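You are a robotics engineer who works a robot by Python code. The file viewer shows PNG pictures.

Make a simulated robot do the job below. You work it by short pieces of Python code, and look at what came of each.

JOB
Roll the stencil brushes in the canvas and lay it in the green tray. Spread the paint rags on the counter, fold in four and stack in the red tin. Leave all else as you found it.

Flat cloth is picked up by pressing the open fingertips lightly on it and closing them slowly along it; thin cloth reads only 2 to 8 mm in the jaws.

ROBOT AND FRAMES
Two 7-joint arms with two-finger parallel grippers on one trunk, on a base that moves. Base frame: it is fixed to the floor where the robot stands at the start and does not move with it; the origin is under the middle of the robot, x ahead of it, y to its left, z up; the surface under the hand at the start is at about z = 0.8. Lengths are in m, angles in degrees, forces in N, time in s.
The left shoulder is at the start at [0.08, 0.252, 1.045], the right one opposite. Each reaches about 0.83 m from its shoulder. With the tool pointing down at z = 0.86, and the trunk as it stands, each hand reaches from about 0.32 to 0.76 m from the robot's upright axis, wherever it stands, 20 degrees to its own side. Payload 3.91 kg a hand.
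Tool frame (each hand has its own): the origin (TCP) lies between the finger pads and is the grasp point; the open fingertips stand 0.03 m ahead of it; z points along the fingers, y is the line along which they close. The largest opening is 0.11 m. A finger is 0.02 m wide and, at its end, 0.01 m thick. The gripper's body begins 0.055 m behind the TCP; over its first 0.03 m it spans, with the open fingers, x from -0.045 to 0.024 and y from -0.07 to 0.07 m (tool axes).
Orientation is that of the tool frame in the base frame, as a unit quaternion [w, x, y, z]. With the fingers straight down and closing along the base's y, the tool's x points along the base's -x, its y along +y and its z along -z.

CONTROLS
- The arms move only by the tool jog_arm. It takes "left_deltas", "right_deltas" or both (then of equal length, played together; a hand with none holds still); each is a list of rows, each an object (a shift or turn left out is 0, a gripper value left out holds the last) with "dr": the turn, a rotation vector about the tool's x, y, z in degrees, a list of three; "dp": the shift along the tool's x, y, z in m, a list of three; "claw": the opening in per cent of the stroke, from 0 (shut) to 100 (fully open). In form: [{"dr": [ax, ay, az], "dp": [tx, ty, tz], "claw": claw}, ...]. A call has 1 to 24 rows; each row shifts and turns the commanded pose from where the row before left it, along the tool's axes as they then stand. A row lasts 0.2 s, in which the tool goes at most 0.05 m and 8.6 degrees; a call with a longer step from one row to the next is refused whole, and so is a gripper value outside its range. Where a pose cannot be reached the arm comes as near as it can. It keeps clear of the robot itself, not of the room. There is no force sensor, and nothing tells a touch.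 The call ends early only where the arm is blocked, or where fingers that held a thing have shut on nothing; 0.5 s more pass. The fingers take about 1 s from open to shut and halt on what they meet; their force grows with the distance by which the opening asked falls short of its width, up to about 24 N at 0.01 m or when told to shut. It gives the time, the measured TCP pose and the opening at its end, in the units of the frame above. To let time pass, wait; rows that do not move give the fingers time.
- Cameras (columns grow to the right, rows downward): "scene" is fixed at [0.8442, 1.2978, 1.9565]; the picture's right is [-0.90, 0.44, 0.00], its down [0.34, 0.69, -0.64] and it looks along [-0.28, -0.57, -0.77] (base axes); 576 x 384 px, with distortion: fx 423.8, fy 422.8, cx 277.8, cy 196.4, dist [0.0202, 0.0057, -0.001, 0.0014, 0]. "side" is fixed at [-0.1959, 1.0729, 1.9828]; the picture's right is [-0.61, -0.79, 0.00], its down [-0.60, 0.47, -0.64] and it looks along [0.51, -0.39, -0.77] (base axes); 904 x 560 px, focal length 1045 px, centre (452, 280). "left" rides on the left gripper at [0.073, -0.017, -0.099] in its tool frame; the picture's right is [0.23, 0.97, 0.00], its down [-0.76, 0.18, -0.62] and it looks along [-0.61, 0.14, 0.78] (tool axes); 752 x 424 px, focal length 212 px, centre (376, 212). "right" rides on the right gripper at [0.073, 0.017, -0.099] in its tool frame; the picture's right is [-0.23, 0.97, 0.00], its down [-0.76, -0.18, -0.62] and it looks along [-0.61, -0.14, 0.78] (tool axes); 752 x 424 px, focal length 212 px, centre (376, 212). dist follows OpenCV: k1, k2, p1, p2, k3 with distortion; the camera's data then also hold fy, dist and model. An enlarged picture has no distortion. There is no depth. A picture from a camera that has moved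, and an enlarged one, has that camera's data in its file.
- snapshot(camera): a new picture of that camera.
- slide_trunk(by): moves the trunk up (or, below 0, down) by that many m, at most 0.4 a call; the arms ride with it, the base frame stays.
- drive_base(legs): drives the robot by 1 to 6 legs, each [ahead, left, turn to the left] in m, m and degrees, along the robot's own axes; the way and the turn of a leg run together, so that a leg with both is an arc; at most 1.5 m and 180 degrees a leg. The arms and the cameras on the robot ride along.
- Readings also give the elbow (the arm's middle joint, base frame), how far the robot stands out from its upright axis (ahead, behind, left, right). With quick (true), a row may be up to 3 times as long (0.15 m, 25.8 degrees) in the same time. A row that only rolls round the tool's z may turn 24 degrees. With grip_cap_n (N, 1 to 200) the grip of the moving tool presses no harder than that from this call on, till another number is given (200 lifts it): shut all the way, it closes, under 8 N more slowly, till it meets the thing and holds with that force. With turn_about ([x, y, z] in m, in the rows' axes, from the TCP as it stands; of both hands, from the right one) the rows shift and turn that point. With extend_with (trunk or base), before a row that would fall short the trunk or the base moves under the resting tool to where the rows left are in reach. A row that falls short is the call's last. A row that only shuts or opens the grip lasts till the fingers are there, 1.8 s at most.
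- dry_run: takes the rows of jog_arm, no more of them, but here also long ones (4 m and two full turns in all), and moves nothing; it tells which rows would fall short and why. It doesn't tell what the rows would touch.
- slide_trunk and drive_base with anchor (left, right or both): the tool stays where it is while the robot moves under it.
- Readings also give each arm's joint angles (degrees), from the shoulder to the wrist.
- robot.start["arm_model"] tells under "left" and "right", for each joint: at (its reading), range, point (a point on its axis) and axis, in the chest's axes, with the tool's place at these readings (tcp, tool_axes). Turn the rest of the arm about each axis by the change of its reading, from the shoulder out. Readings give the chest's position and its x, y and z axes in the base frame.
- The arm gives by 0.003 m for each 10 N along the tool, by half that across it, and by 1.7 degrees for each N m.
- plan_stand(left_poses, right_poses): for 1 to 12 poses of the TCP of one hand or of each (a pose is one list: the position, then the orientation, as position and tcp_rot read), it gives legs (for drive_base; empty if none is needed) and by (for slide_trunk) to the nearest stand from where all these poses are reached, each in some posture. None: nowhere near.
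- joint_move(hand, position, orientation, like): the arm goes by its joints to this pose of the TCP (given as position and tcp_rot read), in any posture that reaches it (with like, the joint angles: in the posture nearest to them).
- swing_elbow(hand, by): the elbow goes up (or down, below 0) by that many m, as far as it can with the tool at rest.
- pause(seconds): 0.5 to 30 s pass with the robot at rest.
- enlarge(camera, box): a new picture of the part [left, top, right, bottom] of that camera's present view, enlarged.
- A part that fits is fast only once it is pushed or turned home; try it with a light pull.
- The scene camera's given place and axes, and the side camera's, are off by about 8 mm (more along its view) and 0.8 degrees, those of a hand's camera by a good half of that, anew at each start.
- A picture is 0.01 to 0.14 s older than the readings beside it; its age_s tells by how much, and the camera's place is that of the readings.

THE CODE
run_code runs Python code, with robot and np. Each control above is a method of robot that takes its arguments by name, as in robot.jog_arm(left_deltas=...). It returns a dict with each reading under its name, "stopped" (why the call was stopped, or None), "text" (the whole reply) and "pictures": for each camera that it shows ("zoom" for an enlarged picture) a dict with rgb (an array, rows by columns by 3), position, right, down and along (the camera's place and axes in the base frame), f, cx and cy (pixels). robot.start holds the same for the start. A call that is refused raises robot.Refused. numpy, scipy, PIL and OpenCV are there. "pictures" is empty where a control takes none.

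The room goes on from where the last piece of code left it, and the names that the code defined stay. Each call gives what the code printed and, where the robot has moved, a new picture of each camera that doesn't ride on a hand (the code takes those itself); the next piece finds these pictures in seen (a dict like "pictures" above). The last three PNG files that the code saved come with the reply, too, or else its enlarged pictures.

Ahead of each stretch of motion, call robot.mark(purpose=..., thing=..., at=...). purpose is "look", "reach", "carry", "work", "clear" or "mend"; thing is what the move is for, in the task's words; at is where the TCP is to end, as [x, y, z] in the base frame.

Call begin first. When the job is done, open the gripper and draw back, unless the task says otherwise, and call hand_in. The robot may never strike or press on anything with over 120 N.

Request:
begin()

```text
The code runs in /workdir/runs/start0.
t: 0.0
left_position: [0.3281, 0.4758, 1.0523]
left_tcp_rot: [-0.003, -0.002, 1.0, -0.003]
left_grip_width: 0.11
left_joint angles: [63.1, 114.8, -9.3, 116.3, 120.0, -99.7, 20.6]
left_elbow: [0.038, 0.5559, 1.177]
right_position: [0.4338, 0.026, 1.0664]
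right_tcp_rot: [-0.001, 0.003, 1.0, 0.003]
right_grip_width: 0.11
right_joint angles: [151.0, 8.7, -86.2, 89.5, 117.7, -97.4, 83.9]
right_elbow: [0.3741, -0.273, 1.2021]
trunk travel left (down, up): [-0.307, 0.208]
robot x, y, heading: [-0.0027, 0.0039, 0.1]
stands out: [0.48, 0.32, 0.63, 0.33]
chest position: [0.063, -0.0002, 1.0563]
chest axes: [[0.8363, 0.0, -0.5483], [0.0, 1.0, 0.0], [0.5483, 0.0, 0.8363]]
at 0 s; pictures: scene, side
```

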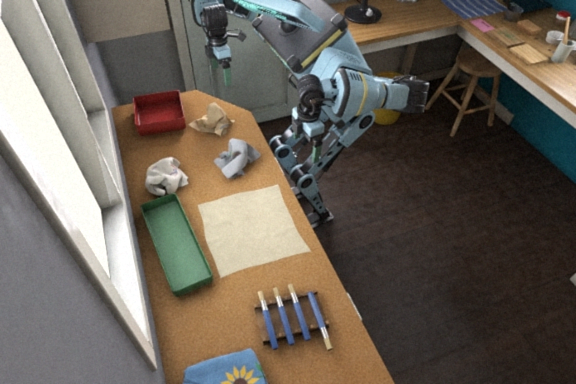

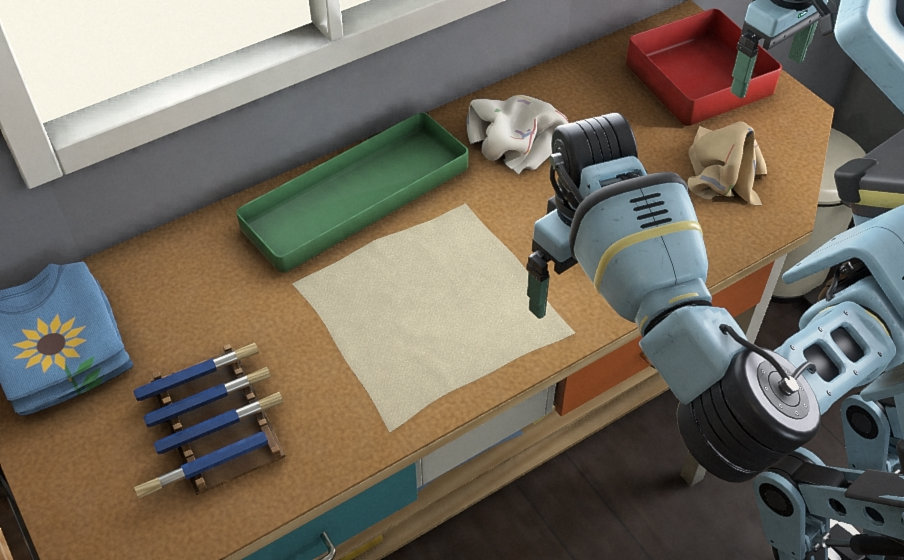

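```python
import numpy as np, json
from PIL import Image
print({k:v for k,v in robot.start.items() if k not in('pictures',)})
for k,p in robot.start['pictures'].items():
    print(k,{a:b for a,b in p.items() if a!='rgb'})
def sv(r,name):
    p=list(r['pictures'].values())[0]
    Image.fromarray(p['rgb']).save(name+'.png'); return p
z1=sv(robot.enlarge(camera='side',box=[110,320,330,520]),'z1')
z2=sv(robot.enlarge(camera='scene',box=[110,80,290,220]),'z2')
z3=sv(robot.enlarge(camera='side',box=[440,0,800,220]),'z3')
print({a:b for a,b in z1.items() if a!='rgb'}, z1['rgb'].shape)
```

```text
{'stopped': None, 'text': 't: 0.0\nleft_position: [0.3281, 0.4758, 1.0523]\nleft_tcp_rot: [-0.003, -0.002, 1.0, -0.003]\nleft_grip_width: 0.11\nleft_joint angles: [63.1, 114.8, -9.3, 116.3, 120.0, -99.7, 20.6]\nleft_elbow: [0.038, 0.5559, 1.177]\nright_position: [0.4338, 0.026, 1.0664]\nright_tcp_rot: [-0.001, 0.003, 1.0, 0.003]\nright_grip_width: 0.11\nright_joint angles: [151.0, 8.7, -86.2, 89.5, 117.7, -97.4, 83.9]\nright_elbow: [0.3741, -0.273, 1.2021]\ntrunk travel left (down, up): [-0.307, 0.208]\nrobot x, y, heading: [-0.0027, 0.0039, 0.1]\nstands out: [0.48, 0.32, 0.63, 0.33]\nchest position: [0.063, -0.0002, 1.0563]\nchest axes: [[0.8363, 0.0, -0.5483], [0.0, 1.0, 0.0], [0.5483, 0.0, 0.8363]]', 't': 0.0, 'left_position': [0.3281, 0.4758, 1.0523], 'left_tcp_rot': [-0.003, -0.002, 1.0, -0.003], 'left_grip_width': 0.11, 'left_joint angles': [63.1, 114.8, -9.3, 116.3, 120.0, -99.7, 20.6], 'left_elbow': [0.038, 0.5559, 1.177], 'right_position': [0.4338, 0.026, 1.0664], 'right_tcp_rot': [-0.001, 0.003, 1.0, 0.003], 'right_grip_width': 0.11, 'right_joint angles': [151.0, 8.7, -86.2, 89.5, 117.7, -97.4, 83.9], 'right_elbow': [0.3741, -0.273, 1.2021], 'trunk travel left (down, up)': [-0.307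, 0.208], 'robot x, y, heading': [-0.0027, 0.0039, 0.1], 'stands out': [0.48, 0.32, 0.63, 0.33], 'chest position': [0.063, -0.0002, 1.0563], 'chest axes': [[0.8363, 0.0, -0.5483], [0.0, 1.0, 0.0], [0.5483, 0.0, 0.8363]], 'arm_model': {'left': {'at': [63.08, 114.79, -9.31, 116.31, 119.96, -99.71, 20.56], 'range': [[-66.0, 170.0], [-23.0, 147.0], [-147.0, 147.0], [2.0, 144.0], [-164.0, 164.0], [-115.0, 115.0], [-172.0, 172.0]], 'point': [[0.02, 0.182, 0.0], [0.02, 0.252, 0.0], [-0.0173, 0.3426, 0.019], [-0.0871, 0.5562, 0.0876], [-0.0222, 0.5479, 0.1669], [0.1206, 0.4766, 0.3016], [0.1504, 0.4763, 0.2555]], 'axis': [[0.0, -1.0, 0.0], [0.4527, 0.0, 0.8916], [0.3738, -0.9079, -0.1898], [0.7256, 0.4137, -0.5499], [-0.6836, 0.3415, -0.645], [-0.2938, -0.9378, -0.1851], [-0.5432, 0.0045, 0.8396]], 'slides': [False, False, False, False, False, False, False], 'tcp': [0.2238, 0.4757, 0.1421], 'tool_axes': [[-0.8396, -0.0042, -0.5432], [-0.0011, 1.0, -0.006], [0.5432, -0.0045, -0.8396]]}, 'right': {'at': [150.95, 8.67, -86.23, 89.48, 117.68, -97.36, 83.89], 'range': [[-66.0, 170.0], [-23.0, 147.0], [-147.0, 147.0], [2.0, 144.0], [-164.0, 164.0], [-115.0, 115.0], [-172.0, 172.0]], 'point': [[0.02, -0.182, 0.0], [0.02, -0.252, 0.0], [0.0679, -0.2671, 0.0863], [0.1802, -0.2726, 0.2925], [0.1966, -0.1806, 0.3352], [0.2007, 0.0252, 0.371], [0.2308, 0.0255, 0.325]], 'axis': [[0.0, -1.0, 0.0], [0.8742, 0.0, -0.4856], [0.48, -0.1508, 0.8642], [-0.8771, -0.065, 0.4758], [0.0199, 0.985, 0.1713], [0.8324, -0.1113, 0.5429], [0.5467, 0.0045, -0.8373]], 'slides': [False, False, False, False, False, False, False], 'tcp': [0.3046, 0.0261, 0.2119], 'tool_axes': [[-0.8373, 0.0048, -0.5467], [0.0016, 1.0, 0.0064], [0.5467, 0.0045, -0.8373]]}}}
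scene {'position': array([0.8442, 1.2978, 1.9565]), 'right': array([-0.8966,  0.4429,  0.    ]), 'down': array([ 0.3415,  0.6913, -0.6368]), 'along': array([-0.282 , -0.5709, -0.7711]), 'f': 423.8, 'cx': 277.8, 'cy': 196.4, 'fy': 422.8, 'dist': array([ 0.0202,  0.0057, -0.001 ,  0.0014,  0.    ]), 'model': 'radial', 'age_s': 0.056}
right {'position': array([0.3612, 0.0426, 1.1653]), 'right': array([0.2317, 0.9728, 0.003 ]), 'down': array([ 0.762 , -0.1834,  0.6211]), 'along': array([ 0.6047, -0.1416, -0.7838]), 'f': 212.4, 'cx': 376.0, 'cy': 212.0, 'age_s': 0.032}
left {'position': array([0.2556, 0.4595, 1.152 ]), 'right': array([-0.2318,  0.9728, -0.004 ]), 'down': array([0.7647, 0.1847, 0.6174]), 'along': array([ 0.6013,  0.14  , -0.7866]), 'f': 212.4, 'cx': 376.0, 'cy': 212.0, 'age_s': 0.018}
side {'position': array([-0.1959,  1.0729,  1.9828]), 'right': array([-0.6148, -0.7887,  0.    ]), 'down': array([-0.6047,  0.4713, -0.642 ]), 'along': array([ 0.5064, -0.3947, -0.7667]), 'f': 1045.0, 'cx': 452.0, 'cy': 280.0, 'age_s': 0.086}
{'position': array([-0.1959,  1.0729,  1.9828]), 'right': array([-0.6148, -0.7887,  0.    ]), 'down': array([-0.6047,  0.4713, -0.642 ]), 'along': array([ 0.5064, -0.3947, -0.7667]), 'f': 2925.9, 'cx': 1101.6, 'cy': -112.0, 'age_s': 0.086} (560, 904, 3)
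at 0 s; pictures: z1.png, z2.png, z3.png
```

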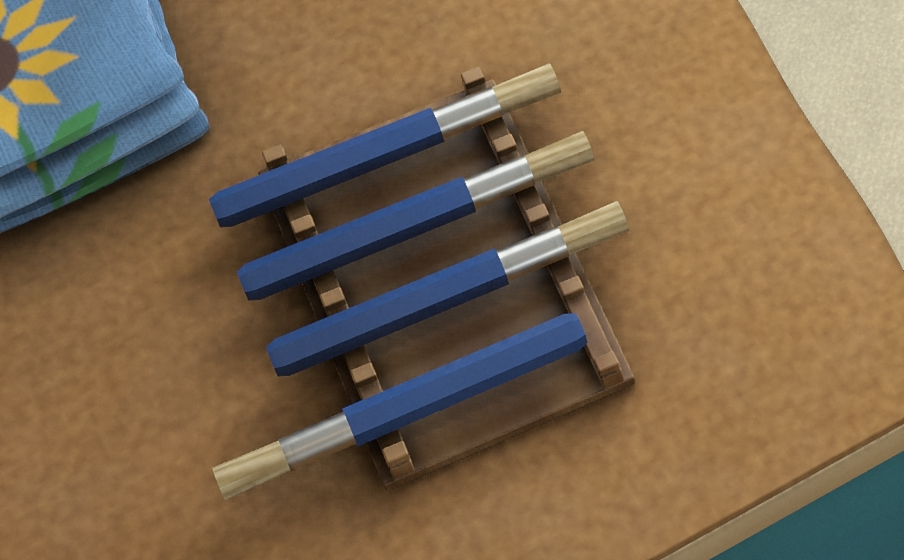

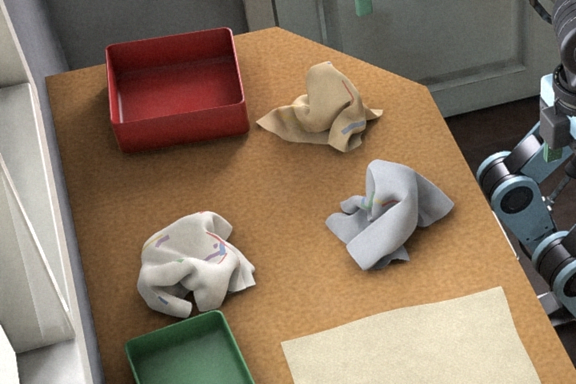

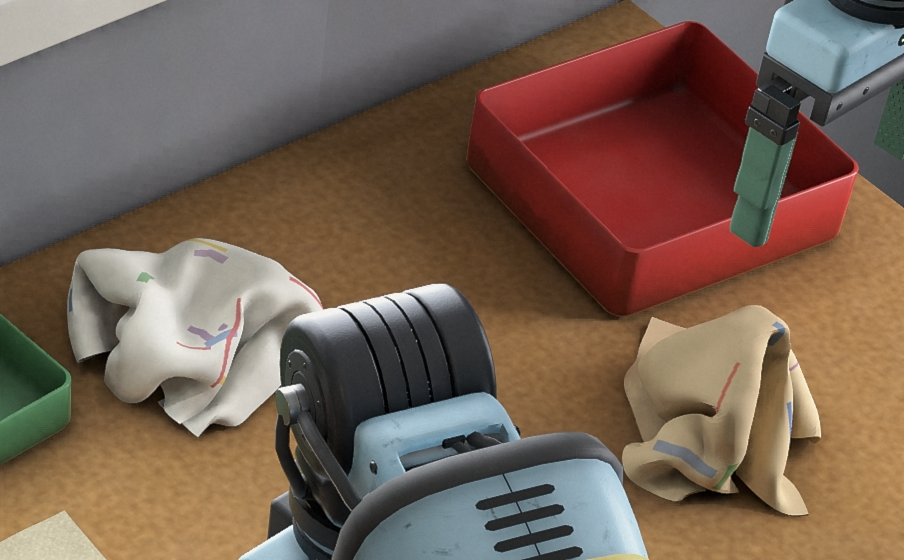

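```python
import cv2
def snap(c):
    return robot.snapshot(camera=c)['pictures'][c]
def zoom(c,box):
    return robot.enlarge(camera=c,box=box)['pictures']['zoom']
def save(p,name,s=1):
    im=p['rgb'] if isinstance(p,dict) else p
    if s!=1: im=cv2.resize(im,None,fx=s,fy=s,interpolation=cv2.INTER_CUBIC)
    Image.fromarray(im).save(name+'.png')
def proj(p,P):
    P=np.asarray(P,float); d=P-np.array(p['position'])
    z=d@np.array(p['along']); x=d@np.array(p['right'])/z; y=d@np.array(p['down'])/z
    if 'dist' in p and p['dist'] is not None:
        k1,k2,p1,p2,k3=p['dist']; r2=x*x+y*y; g=1+k1*r2+k2*r2*r2+k3*r2**3
        x,y=x*g+2*p1*x*y+p2*(r2+2*x*x), y*g+p1*(r2+2*y*y)+2*p2*x*y
    return np.stack([p['cx']+p['f']*x,p['cy']+p.get('fy',p['f'])*y],-1)
def ray(p,uv):
    x=(uv[0]-p['cx'])/p['f']; y=(uv[1]-p['cy'])/p.get('fy',p['f'])
    if 'dist' in p and p['dist'] is not None:
        x,y=cv2.undistortPoints(np.array([[[x,y]]],float),np.eye(3),np.array(p['dist'],float))[0,0]
    d=np.array(p['along'])+x*np.array(p['right'])+y*np.array(p['down'])
    return np.array(p['position'],float),d/np.linalg.norm(d)
def bp(p,uv,z=0.8):
    o,d=ray(p,uv); return o+d*(z-o[2])/d[2]
def tri(*obs):
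    A=np.zeros((3,3));b=np.zeros(3);rs=[]
    for p,uv in obs:
        o,d=ray(p,uv);M=np.eye(3)-np.outer(d,d);A+=M;b+=M@o;rs.append((o,M))
    X=np.linalg.solve(A,b)
    return X,[round(float(np.linalg.norm(M@(X-o))),4) for o,M in rs]
def ortho(p,xr,yr,z=0.8,res=0.001,grid=0.05):
    # picture: up = +x, left = +y
    xs=np.arange(xr[1],xr[0],-res); ys=np.arange(yr[1],yr[0],-res)
    X,Y=np.meshgrid(xs,ys,indexing='ij'); P=np.stack([X,Y,np.full_like(X,z)],-1)
    uv=proj(p,P).astype(np.float32)
    behind=((P-np.array(p['position']))@np.array(p['along']))<0.01
    uv[behind]=-100
    im=cv2.remap(p['rgb'],uv[...,0]-0.5,uv[...,1]-0.5,cv2.INTER_CUBIC).copy()
    if grid:
        ov=im.copy()
        for x in np.arange(np.ceil(xr[0]/grid)*grid,xr[1],grid):
            r=int(round((xr[1]-x)/res)); cv2.line(ov,(0,r),(im.shape[1],r),(255,255,255),1)
        for y in np.arange(np.ceil(yr[0]/grid)*grid,yr[1],grid):
            c=int(round((yr[1]-y)/res)); cv2.line(ov,(c,0),(c,im.shape[0]),(255,255,255),1)
        im=cv2.addWeighted(im,0.75,ov,0.25,0)
        for x in np.arange(np.ceil(xr[0]/grid)*grid,xr[1],grid):
            r=int(round((xr[1]-x)/res)); cv2.putText(im,'%.2f'%x,(0,r+4),0,0.4,(0,255,255),1)
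        for y in np.arange(np.ceil(yr[0]/grid)*grid,yr[1],grid):
            c=int(round((yr[1]-y)/res)); cv2.putText(im,'%.2f'%y,(c-15,11),0,0.4,(0,255,255),1)
    return im
S0={c:snap(c) for c in ['scene','side','left','right']}
save(np.vstack([S0['left']['rgb'],S0['right']['rgb']]),'hands',1.4)
save(ortho(S0['scene'],(0.2,0.95),(-0.4,1.3),res=0.00125,grid=0.1),'o1')
save(ortho(S0['side'],(0.2,0.95),(-0.4,1.3),res=0.00125,grid=0.1),'o2')
```

```text
at 0 s; pictures: hands.png, o1.png, o2.png
```

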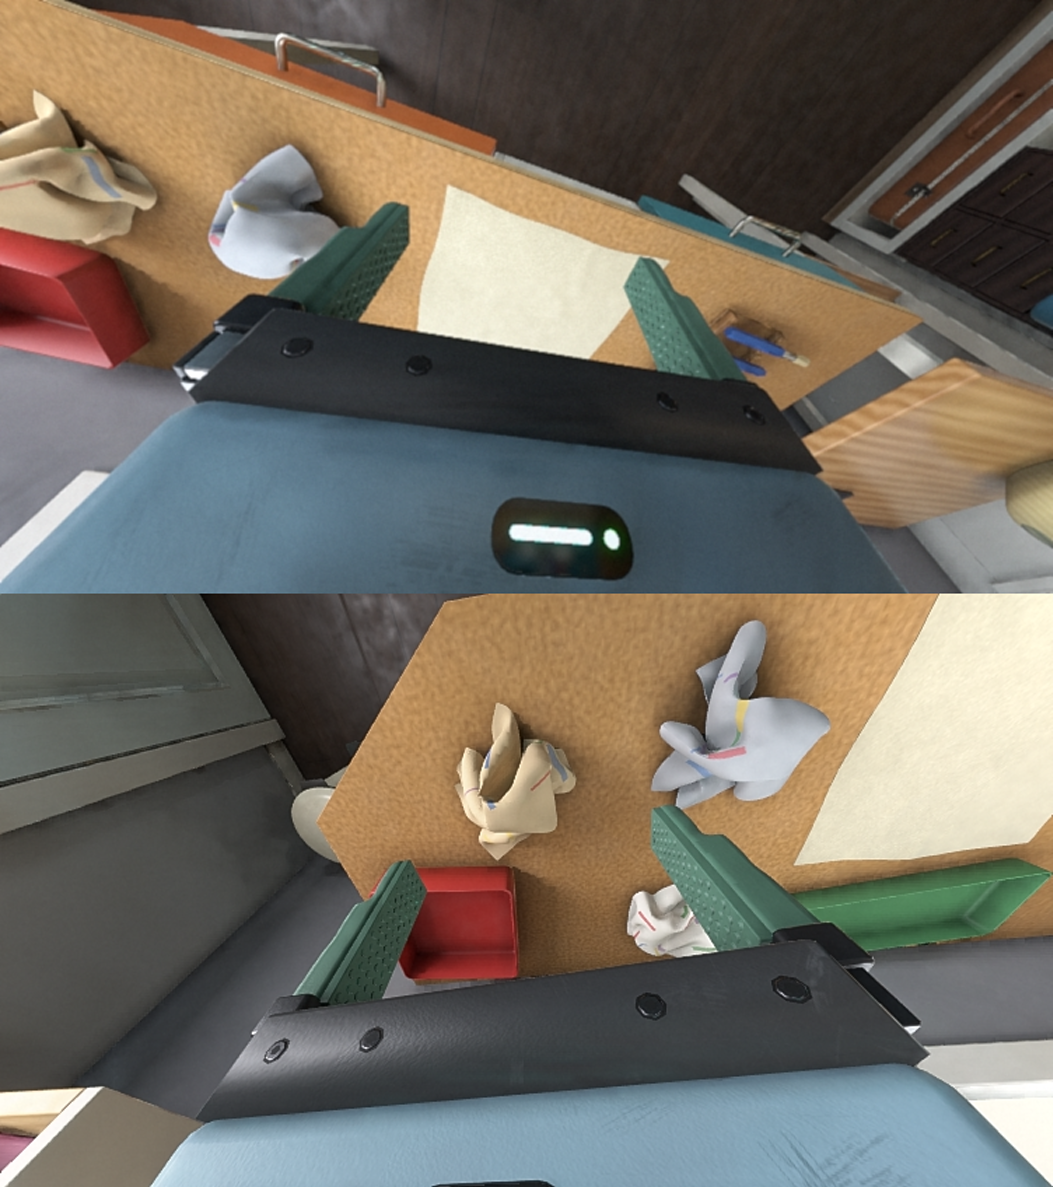

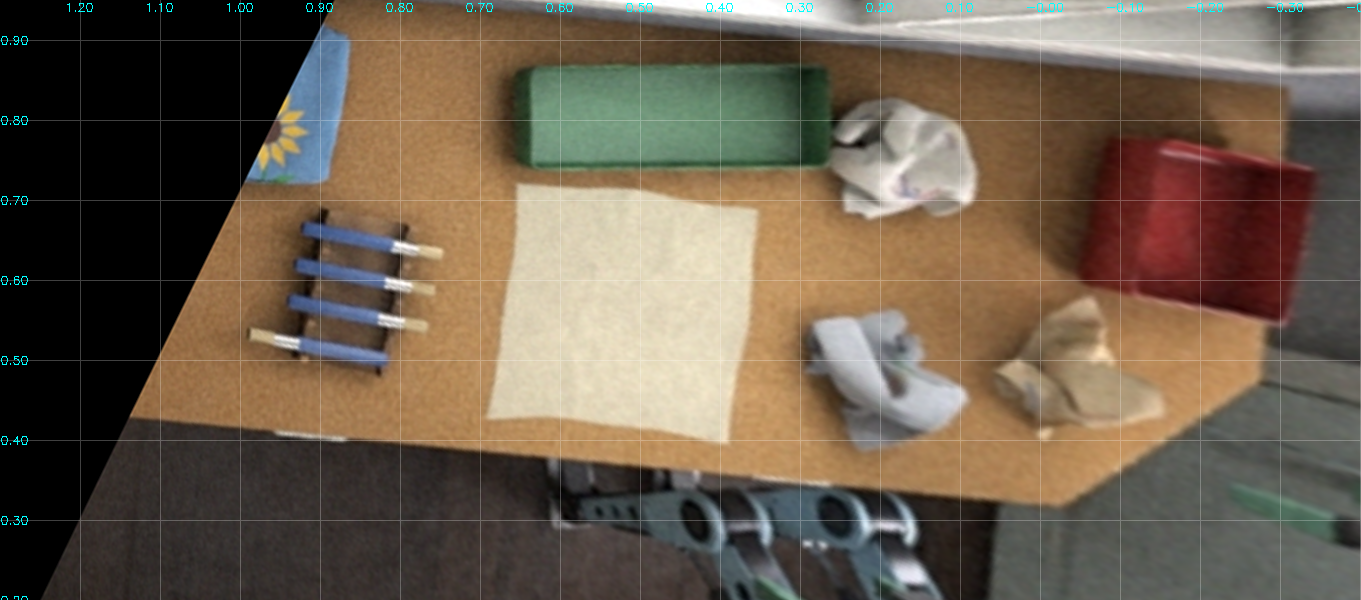

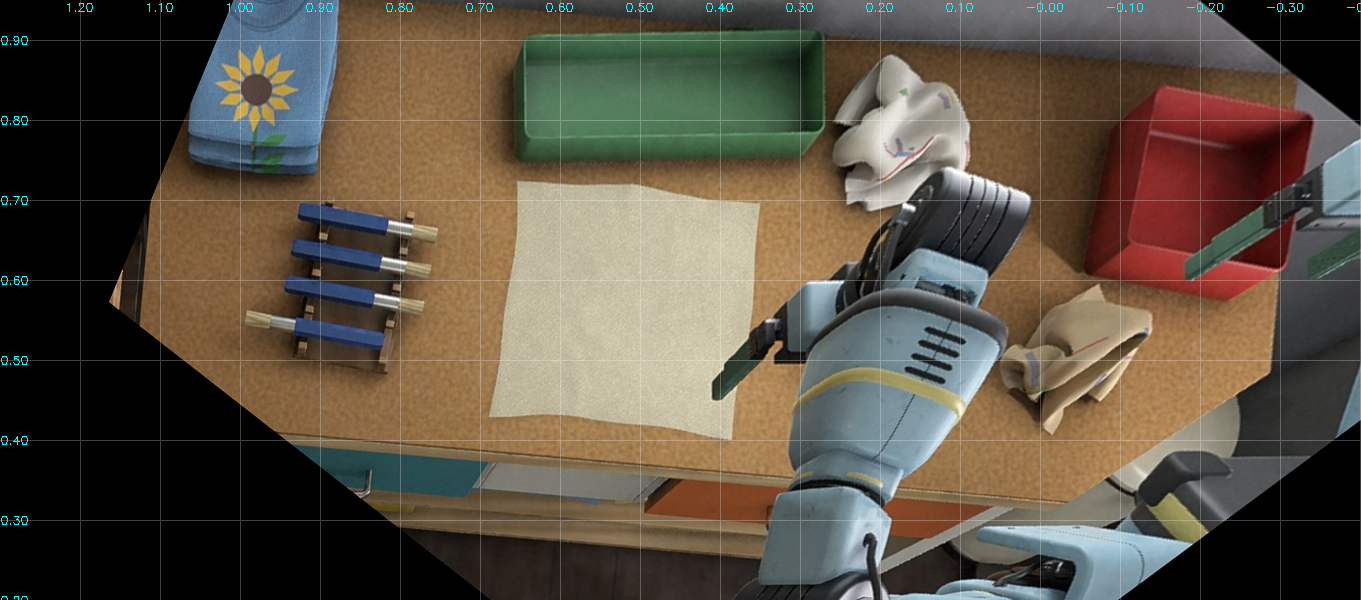

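```python
import time
from scipy.spatial.transform import Rotation as Rot
from scipy.optimize import least_squares
CORR={}
def fix(p,c):
    if c not in CORR: return p
    q=dict(p); dR,dt=CORR[c]
    M=np.stack([p['right'],p['down'],p['along']],1)
    M2=M@Rot.from_rotvec(dR).as_matrix()
    q['position']=np.array(p['position'])+M@dt
    q['right'],q['down'],q['along']=M2[:,0],M2[:,1],M2[:,2]
    return q
def zbox(c,xr,yr,zs=(0.8,0.85),full=None):
    p=full or S0[c]
    P=np.array([[x,y,z] for x in xr for y in yr for z in zs]); uv=proj(p,P)
    H,W=p['rgb'].shape[:2]
    l,t=np.maximum(uv.min(0),0); r,b=np.minimum(uv.max(0),[W,H])
    return [int(l),int(t),int(np.ceil(r)),int(np.ceil(b))]
def zv(c,xr,yr,zs=(0.8,0.85)):
    return fix(zoom(c,zbox(c,xr,yr,zs)),c)
t0=time.time()
tiles={}
regs=[((0.38,0.75),(0.3,0.72)),((0.4,0.8),(0.7,1.05)),((0.3,0.65),(-0.2,0.3)),((0.55,0.9),(-0.3,0.25))]
for i,(xr,yr) in enumerate(regs):
    for c in ['scene','side']:
        tiles[i,c]=zv(c,xr,yr)
print(time.time()-t0)
for i in range(3):
    xr,yr=regs[i]
    save(np.hstack([ortho(tiles[i,c],xr,yr,res=0.0007) for c in ['scene','side']]),'t%d'%i)
```

```text
3.2050094604492188
at 0 s; pictures: t0.png, t1.png, t2.png
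```

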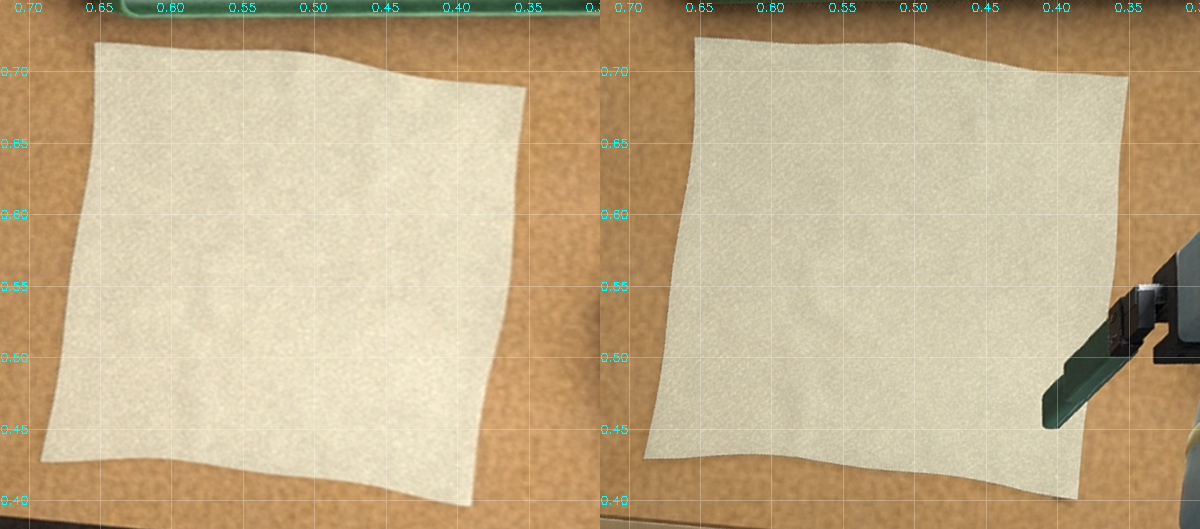

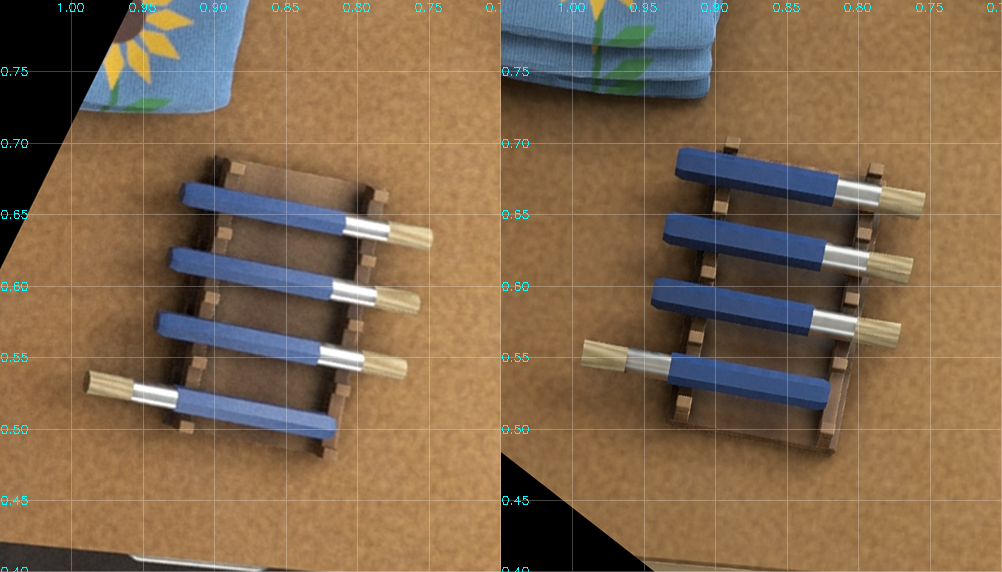

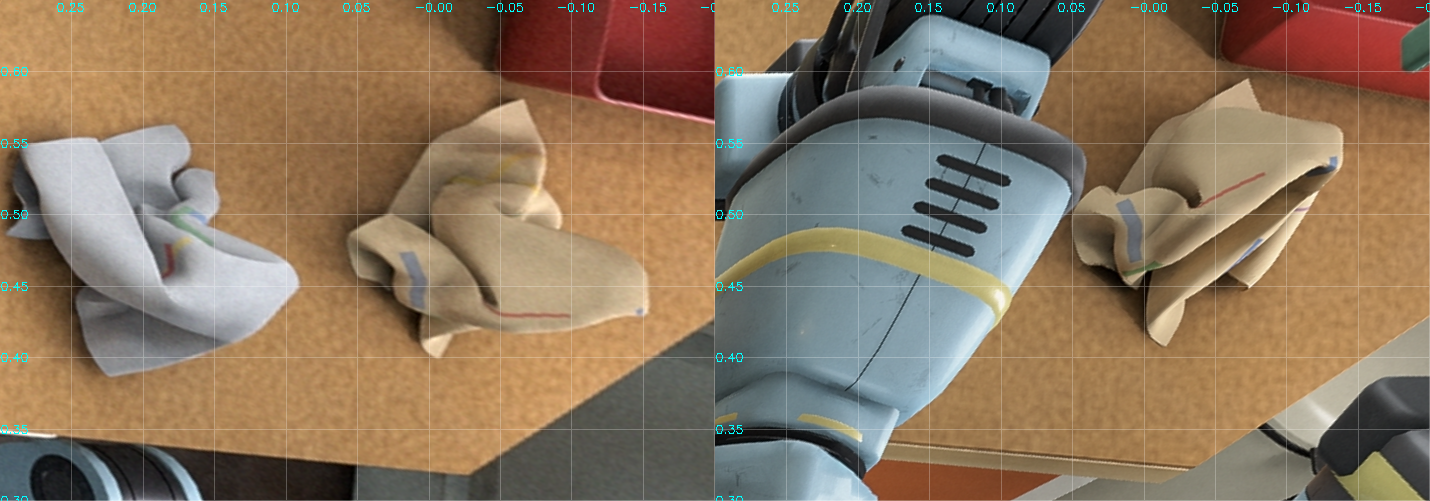

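```python
def gray_hp(im):
    g=cv2.cvtColor(im,cv2.COLOR_RGB2GRAY).astype(np.float32)
    a=cv2.GaussianBlur(g,(0,0),1.2); b=cv2.GaussianBlur(g,(0,0),7)
    return (a-b)/(b+5)
def corkmask(im):
    h=cv2.cvtColor(cv2.GaussianBlur(im,(0,0),1.5),cv2.COLOR_RGB2HSV)
    return (h[...,0]>9)&(h[...,0]<22)&(h[...,1]>95)&(h[...,2]>70)
def match(pa,ca,pb,cb,xr,yr,z=0.8,res=0.001,w=22,sr=16,step=30,th=0.55):
    fa,fb=fix(pa,ca),fix(pb,cb)
    A=ortho(fa,xr,yr,z,res,0);B=ortho(fb,xr,yr,z,res,0)
    ma,mb=corkmask(A),corkmask(B);ga,gb=gray_hp(A),gray_hp(B);out=[]
    for r in range(w+sr,A.shape[0]-w-sr,step):
        for c in range(w+sr,A.shape[1]-w-sr,step):
            if ma[r-w-3:r+w+3,c-w-3:c+w+3].mean()<0.995: continue
            R=cv2.matchTemplate(gb[r-w-sr:r+w+sr+1,c-w-sr:c+w+sr+1],ga[r-w:r+w+1,c-w:c+w+1],cv2.TM_CCOEFF_NORMED)
            i,j=np.unravel_index(R.argmax(),R.shape)
            if R[i,j]<th or i in(0,2*sr) or j in(0,2*sr): continue
            di=0.5*(R[i-1,j]-R[i+1,j])/(R[i-1,j]-2*R[i,j]+R[i+1,j]);dj=0.5*(R[i,j-1]-R[i,j+1])/(R[i,j-1]-2*R[i,j]+R[i,j+1])
            r2,c2=r+i-sr+di,c+j-sr+dj
            if mb[int(r2)-w:int(r2)+w,int(c2)-w:int(c2)+w].mean()<0.99: continue
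            Pa=np.array([xr[1]-r*res,yr[1]-c*res,z]);Pb=np.array([xr[1]-r2*res,yr[1]-c2*res,z])
            out.append((pa,ca,proj(fa,Pa),pb,cb,proj(fb,Pb),Pa,Pb-Pa,R[i,j]))
    return out
M=[]
for xr,yr in [((0.3,0.65),(-0.3,0.1)),((0.6,0.9),(-0.3,0.15)),((0.3,0.75),(0.05,0.42)),((0.35,0.7),(0.62,1.1)),((0.65,0.95),(0.6,0.95))]:
    a=zoom('scene',zbox('scene',xr,yr));b=zoom('side',zbox('side',xr,yr))
    for (p,c),(q,d) in [((a,'scene'),(b,'side')),((a,'scene'),(S0['right'],'right')),((b,'side'),(S0['right'],'right')),((a,'scene'),(S0['left'],'left')),((b,'side'),(S0['left'],'left'))]:
        m=match(p,c,q,d,xr,yr);M+=m
        if m: print(xr,yr,c,d,len(m),np.round(np.median([k[7] for k in m],0),4),np.round(np.std([k[7] for k in m],0),4))
# fingertips in the hand cameras
save(np.hstack([cv2.resize(S0['left']['rgb'][130:230,240:320],None,fx=6,fy=6,interpolation=cv2.INTER_CUBIC),cv2.resize(S0['left']['rgb'][170:270,430:510],None,fx=6,fy=6,interpolation=cv2.INTER_CUBIC)]),'ft')
za=zoom('side',[500,220,600,330]);zb=zoom('side',[710,10,840,110]);save(za,'za');save(zb,'zb')
```

```text
(0.3, 0.65) (-0.3, 0.1) scene side 14 [ 0.009  -0.0091  0.    ] [0.0015 0.0016 0.    ]
(0.3, 0.65) (-0.3, 0.1) scene right 19 [-0.0076  0.0092  0.    ] [0.0014 0.0013 0.    ]
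(0.3, 0.65) (-0.3, 0.1) scene left 11 [-0.0115  0.0012  0.    ] [0.0051 0.004  0.    ]
(0.6, 0.9) (-0.3, 0.15) scene side 14 [ 0.0101 -0.0048  0.    ] [0.0005 0.0007 0.    ]
(0.6, 0.9) (-0.3, 0.15) scene right 25 [-0.0031  0.01    0.    ] [0.0008 0.0004 0.    ]
(0.6, 0.9) (-0.3, 0.15) side right 11 [-0.0127  0.0149  0.    ] [0.0007 0.0003 0.    ]
(0.6, 0.9) (-0.3, 0.15) scene left 3 [-0.0109  0.0018  0.    ] [0.0008 0.0003 0.    ]
(0.3, 0.75) (0.05, 0.42) scene side 12 [ 0.006  -0.0031  0.    ] [0.001  0.0009 0.    ]
(0.3, 0.75) (0.05, 0.42) scene right 11 [-0.004   0.0113  0.    ] [0.0014 0.0016 0.    ]
(0.3, 0.75) (0.05, 0.42) scene left 5 [-0.012  0.003  0.   ] [0.0004 0.0006 0.    ]
(0.35, 0.7) (0.62, 1.1) scene side 30 [ 0.0002 -0.0018  0.    ] [0.0011 0.0007 0.    ]
(0.35, 0.7) (0.62, 1.1) scene left 19 [-0.0089  0.0085  0.    ] [0.0007 0.0011 0.    ]
(0.35, 0.7) (0.62, 1.1) side left 16 [-0.0093  0.0099  0.    ] [0.0019 0.0009 0.    ]
(0.65, 0.95) (0.6, 0.95) scene side 40 [0.0016 0.0007 0.    ] [0.0005 0.0006 0.    ]
at 0 s; pictures: ft.png, za.png, zb.png
```

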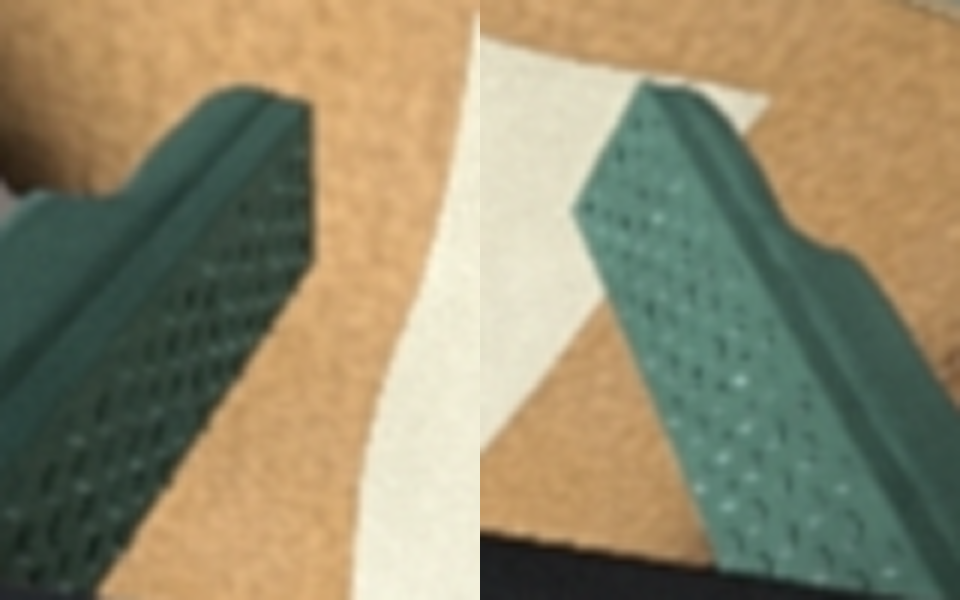

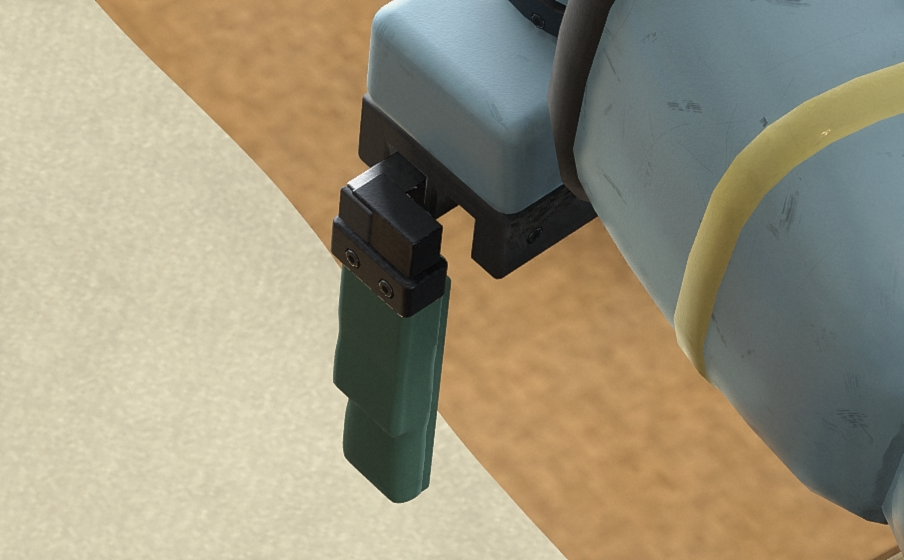

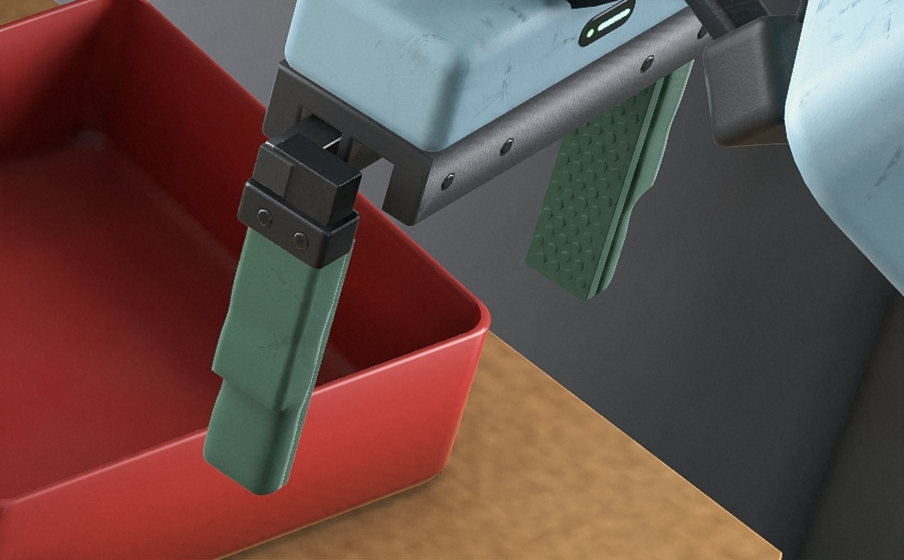

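```python
def Rq(q): return Rot.from_quat([q[1],q[2],q[3],q[0]]).as_matrix()
def qR(R):
    x,y,z,w=Rot.from_matrix(R).as_quat(); return [w,x,y,z]
def tp(st,h,v): return np.array(st[h+'_position'])+Rq(st[h+'_tcp_rot'])@np.array(v)
st0=robot.start
zc=zoom('scene',[180,20,276,100]); zd=zoom('scene',[270,110,366,180])
def draw(p,Ps,col=(255,0,0),r=3):
    im=(p['rgb']).copy()
    for P in Ps:
        u=proj(p,P); cv2.circle(im,(int(u[0]),int(u[1])),r,col,1)
    return im
tips=[(a,b,0.03) for a in(0.01,-0.01) for b in(0.055,-0.055)]
save(np.hstack([draw(zc,[tp(st0,'right',v) for v in tips]),draw(zd,[tp(st0,'left',v) for v in tips])]),'zc',1.3)
save(np.hstack([cv2.resize(S0['right']['rgb'][170:270,250:330],None,fx=6,fy=6,interpolation=cv2.INTER_CUBIC),cv2.resize(S0['right']['rgb'][130:230,440:520],None,fx=6,fy=6,interpolation=cv2.INTER_CUBIC)]),'ft')
for h in['left','right']: print(h,[(v,np.round(proj(S0[h],tp(st0,h,v)),1)) for v in tips])
print([(v,np.round(proj(za,tp(st0,'left',v)),1)) for v in tips]);print([(v,np.round(proj(zb,tp(st0,'right',v)),1)) for v in tips])
```

```text
left [((0.01, 0.055, 0.03), array([454.5, 184.1])), ((0.01, -0.055, 0.03), array([293.8, 149.8])), ((-0.01, 0.055, 0.03), array([442.6, 206.2])), ((-0.01, -0.055, 0.03), array([294. , 177.1]))]
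right [((0.01, 0.055, 0.03), array([458.5, 149.8])), ((0.01, -0.055, 0.03), array([297. , 183.8])), ((-0.01, 0.055, 0.03), array([458.2, 177.3])), ((-0.01, -0.055, 0.03), array([308.9, 206. ]))]
[((0.01, 0.055, 0.03), array([445.1, 528. ])), ((0.01, -0.055, 0.03), array([795.1, 297.5])), ((-0.01, 0.055, 0.03), array([387.1, 474. ])), ((-0.01, -0.055, 0.03), array([736.3, 247.1]))]
[((0.01, 0.055, 0.03), array([283.2, 551.2])), ((0.01, -0.055, 0.03), array([580.7, 377.1])), ((-0.01, 0.055, 0.03), array([222.1, 508.8])), ((-0.01, -0.055, 0.03), array([519.3, 337.1]))]
at 0 s; pictures: zc.png, ft.png
```

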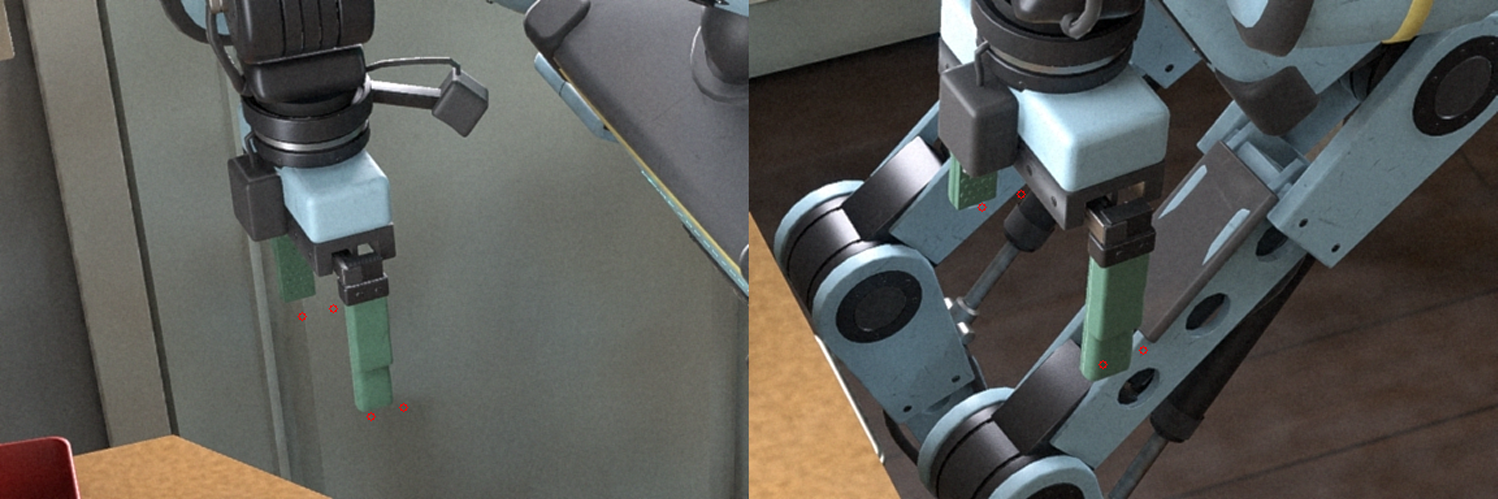

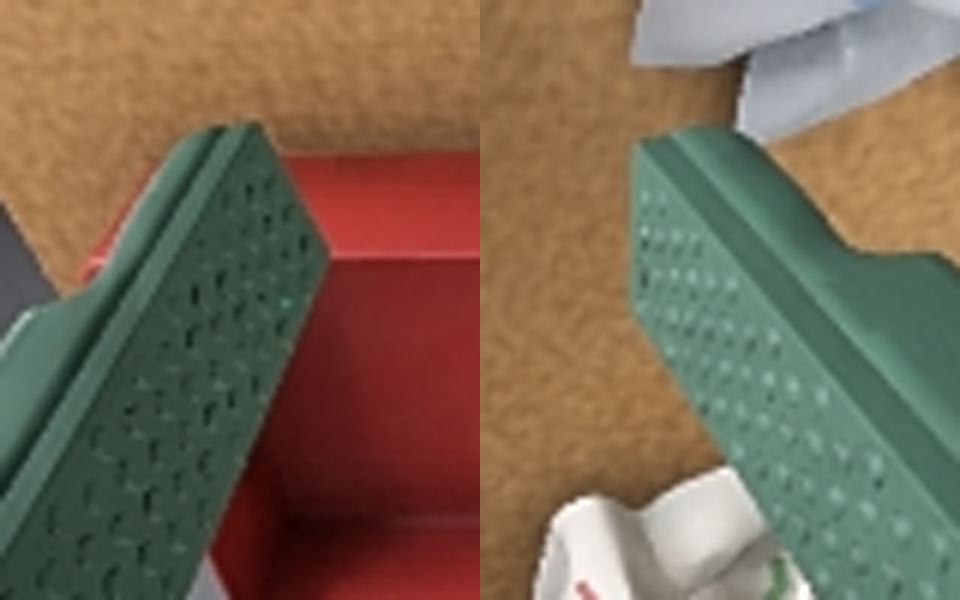

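```python
def mkpose(p,st,h): # attach the tool pose to a hand picture
    p['tool']=(np.array(st[h+'_position']),Rq(st[h+'_tcp_rot'])); return p
HO=[] # (picture, cam, hand, state, tool point, pixel, sigma px, key)
def addho(p,c,h,st,v,uv,s,key): HO.append((p,c,h,st,np.array(v,float),np.array(uv,float),s,key))
for v,uv in [((0.01,-0.055,0.03),(292.0,147.2)),((-0.01,-0.055,0.03),(292.5,174.2)),((0.01,0.055,0.03),(457.2,183.0)),((-0.01,0.055,0.03),(445.5,205.0))]: addho(S0['left'],'left','left',st0,v,uv,0.6,None)
for v,uv in [((0.01,-0.055,0.03),(293.0,190.3)),((-0.01,-0.055,0.03),(305.2,212.5)),((0.01,0.055,0.03),(466.0,153.8)),((-0.01,0.055,0.03),(465.5,180.5))]: addho(S0['right'],'right','right',st0,v,uv,0.6,None)
addho(za,'side','left',st0,(0.01,0.055,0.03),(429,488),3,'L0')
for v,uv in [((0.01,0.055,0.03),(289,484)),((0.01,-0.055,0.03),(587,298)),((-0.01,-0.055,0.03),(527,263))]: addho(zb,'side','right',st0,v,uv,3,'R0')
for v,uv in [((0.01,-0.055,0.03),(315/1.3,296/1.3)),((-0.01,-0.055,0.03),(284/1.3,304/1.3))]: addho(zc,'scene','right',st0,v,uv,1.5,'R0')
for v,uv in [((-0.01,-0.055,0.03),(209/1.3,209/1.3)),((0.01,-0.055,0.03),(247/1.3,197/1.3))]: addho(zd,'scene','left',st0,v,uv,1.5,'L0')
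S0['left']['key']='L0';S0['right']['key']='R0'
TOFF={};ZT=0.8
def fix2(p,c,C,T):
    q=dict(p); dR,dt=C[c]
    Mx=np.stack([p['right'],p['down'],p['along']],1); M2=Mx@Rot.from_rotvec(dR).as_matrix()
    q['position']=np.array(p['position'])+Mx@dt
    if p.get('key') in T:
        q['position']=q['position']+T[p['key']][:3]; M2=Rot.from_rotvec(T[p['key']][3:]).as_matrix()@M2
    q['right'],q['down'],q['along']=M2[:,0],M2[:,1],M2[:,2]; return q
def normd(p,uv):
    x=(uv[0]-p['cx'])/p['f']; y=(uv[1]-p['cy'])/p.get('fy',p['f'])
    if p.get('dist') is not None: x,y=cv2.undistortPoints(np.array([[[x,y]]],float),np.eye(3),np.array(p['dist'],float))[0,0]
    return np.array([x,y,1.0])
def solve(zprior=(0.8,0.01)):
    global CORR,TOFF,ZT
    cams=['scene','side','left','right']
    keys=sorted({o[7] for o in HO if o[7]}|{m[i].get('key') for m in M for i in(0,3) if m[i].get('key')})
    groups={}
    for m in M: groups.setdefault((id(m[0]),id(m[3])),[]).append(m)
    G=[(g[0][0],g[0][1],np.array([normd(m[0],m[2]) for m in g]),g[0][3],g[0][4],np.array([normd(m[3],m[5]) for m in g])) for g in groups.values()]
    def un(x):
        C={c:(x[6*i:6*i+3],x[6*i+3:6*i+6]) for i,c in enumerate(cams)}
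        T={k:x[25+6*i:31+6*i] for i,k in enumerate(keys)}
        return C,T,x[24]
    def hit(q,n,z):
        d=n@np.stack([q['right'],q['down'],q['along']]); return (q['position']+d*((z-q['position'][2])/d[:,2])[:,None])[:,:2]
    def f(x,parts=False):
        C,T,z=un(x);r=[]
        for pa,ca,na,pb,cb,nb in G: r.append(((hit(fix2(pa,ca,C,T),na,z)-hit(fix2(pb,cb,C,T),nb,z))/0.0007).ravel())
        r1=np.concatenate(r);r=[]
        for p,c,h,st,v,uv,s,key in HO:
            P=tp(st,h,v)
            if key: r.append((proj(fix2(p,c,C,T),P+T[key][:3])-uv)/s)
            else: r.append((proj(fix2(p,c,C,{}),P)-uv)/s)
        r2=np.concatenate(r);r=[]
        for c in cams:
            k=1 if c in('scene','side') else 0.6
            r+= [C[c][0]/(np.radians(0.5)*k),C[c][1]/(np.array([0.005,0.005,0.009])*k)]
        for k in keys: r+=[T[k][:3]/0.002,T[k][3:]/np.radians(0.25)]
        r.append([(z-zprior[0])/zprior[1]]);r3=np.concatenate(r)
        return (r1,r2,r3) if parts else np.concatenate([r1,r2,r3])
    x0=np.zeros(25+6*len(keys));x0[24]=0.8
    s=least_squares(f,x0,loss='soft_l1',f_scale=2,x_scale=0.005)
    CORR,TOFF,ZT=un(s.x);cov=np.linalg.inv(s.jac.T@s.jac)
    print('z',round(ZT,4),'+-',round(cov[24,24]**.5,4),[round(float(np.sqrt(np.mean(a**2))),2) for a in f(s.x,True)])
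    for c in cams: print(c,np.round(np.degrees(CORR[c][0]),2),np.round(CORR[c][1]*1000,1))
    for k in keys: print(k,np.round(TOFF[k][:3]*1000,1),np.round(np.degrees(TOFF[k][3:]),2))
solve()
```

```text
z 0.8029 +- 0.0021 [1.51, 0.93, 0.91]
scene [ 0.3   0.25 -0.08] [ 3.4  5.2 21.3]
side [-0.4   0.22  0.44] [-1.3 -0.2 14.7]
left [-0.02  0.   -0.07] [-0.5  0.6  4. ]
right [ 0.03 -0.08  0.01] [-0.5 -4.8  9.3]
L0 [ 2.8 -0.5 -1.9] [-0.03  0.1  -0.04]
R0 [-2.9  0.2  4.5] [-0.09  0.07  0.33]
at 0 s; pictures: none, as the robot has not moved
```

```python
def fix(p,c): return fix2(p,c,CORR,TOFF)
xr,yr=(0.46,0.72),(0.72,1.02)
bs=zv('scene',xr,yr);bd=zv('side',xr,yr)
save(np.hstack([ortho(bs,xr,yr,0.825,0.0004),ortho(bd,xr,yr,0.825,0.0004)]),'b1')
xr,yr=(0.36,0.95),(0.22,0.74)
cs=zv('scene',xr,yr);cd=zv('side',xr,yr)
save(np.hstack([ortho(cs,xr,yr,ZT+0.002,0.0007),ortho(cd,xr,yr,ZT+0.002,0.0007)]),'b2')
save(np.hstack([cv2.resize(bs['rgb'],(840,560)),bd['rgb']]),'b3')
```

```text
at 0 s; pictures: b1.png, b2.png, b3.png
```

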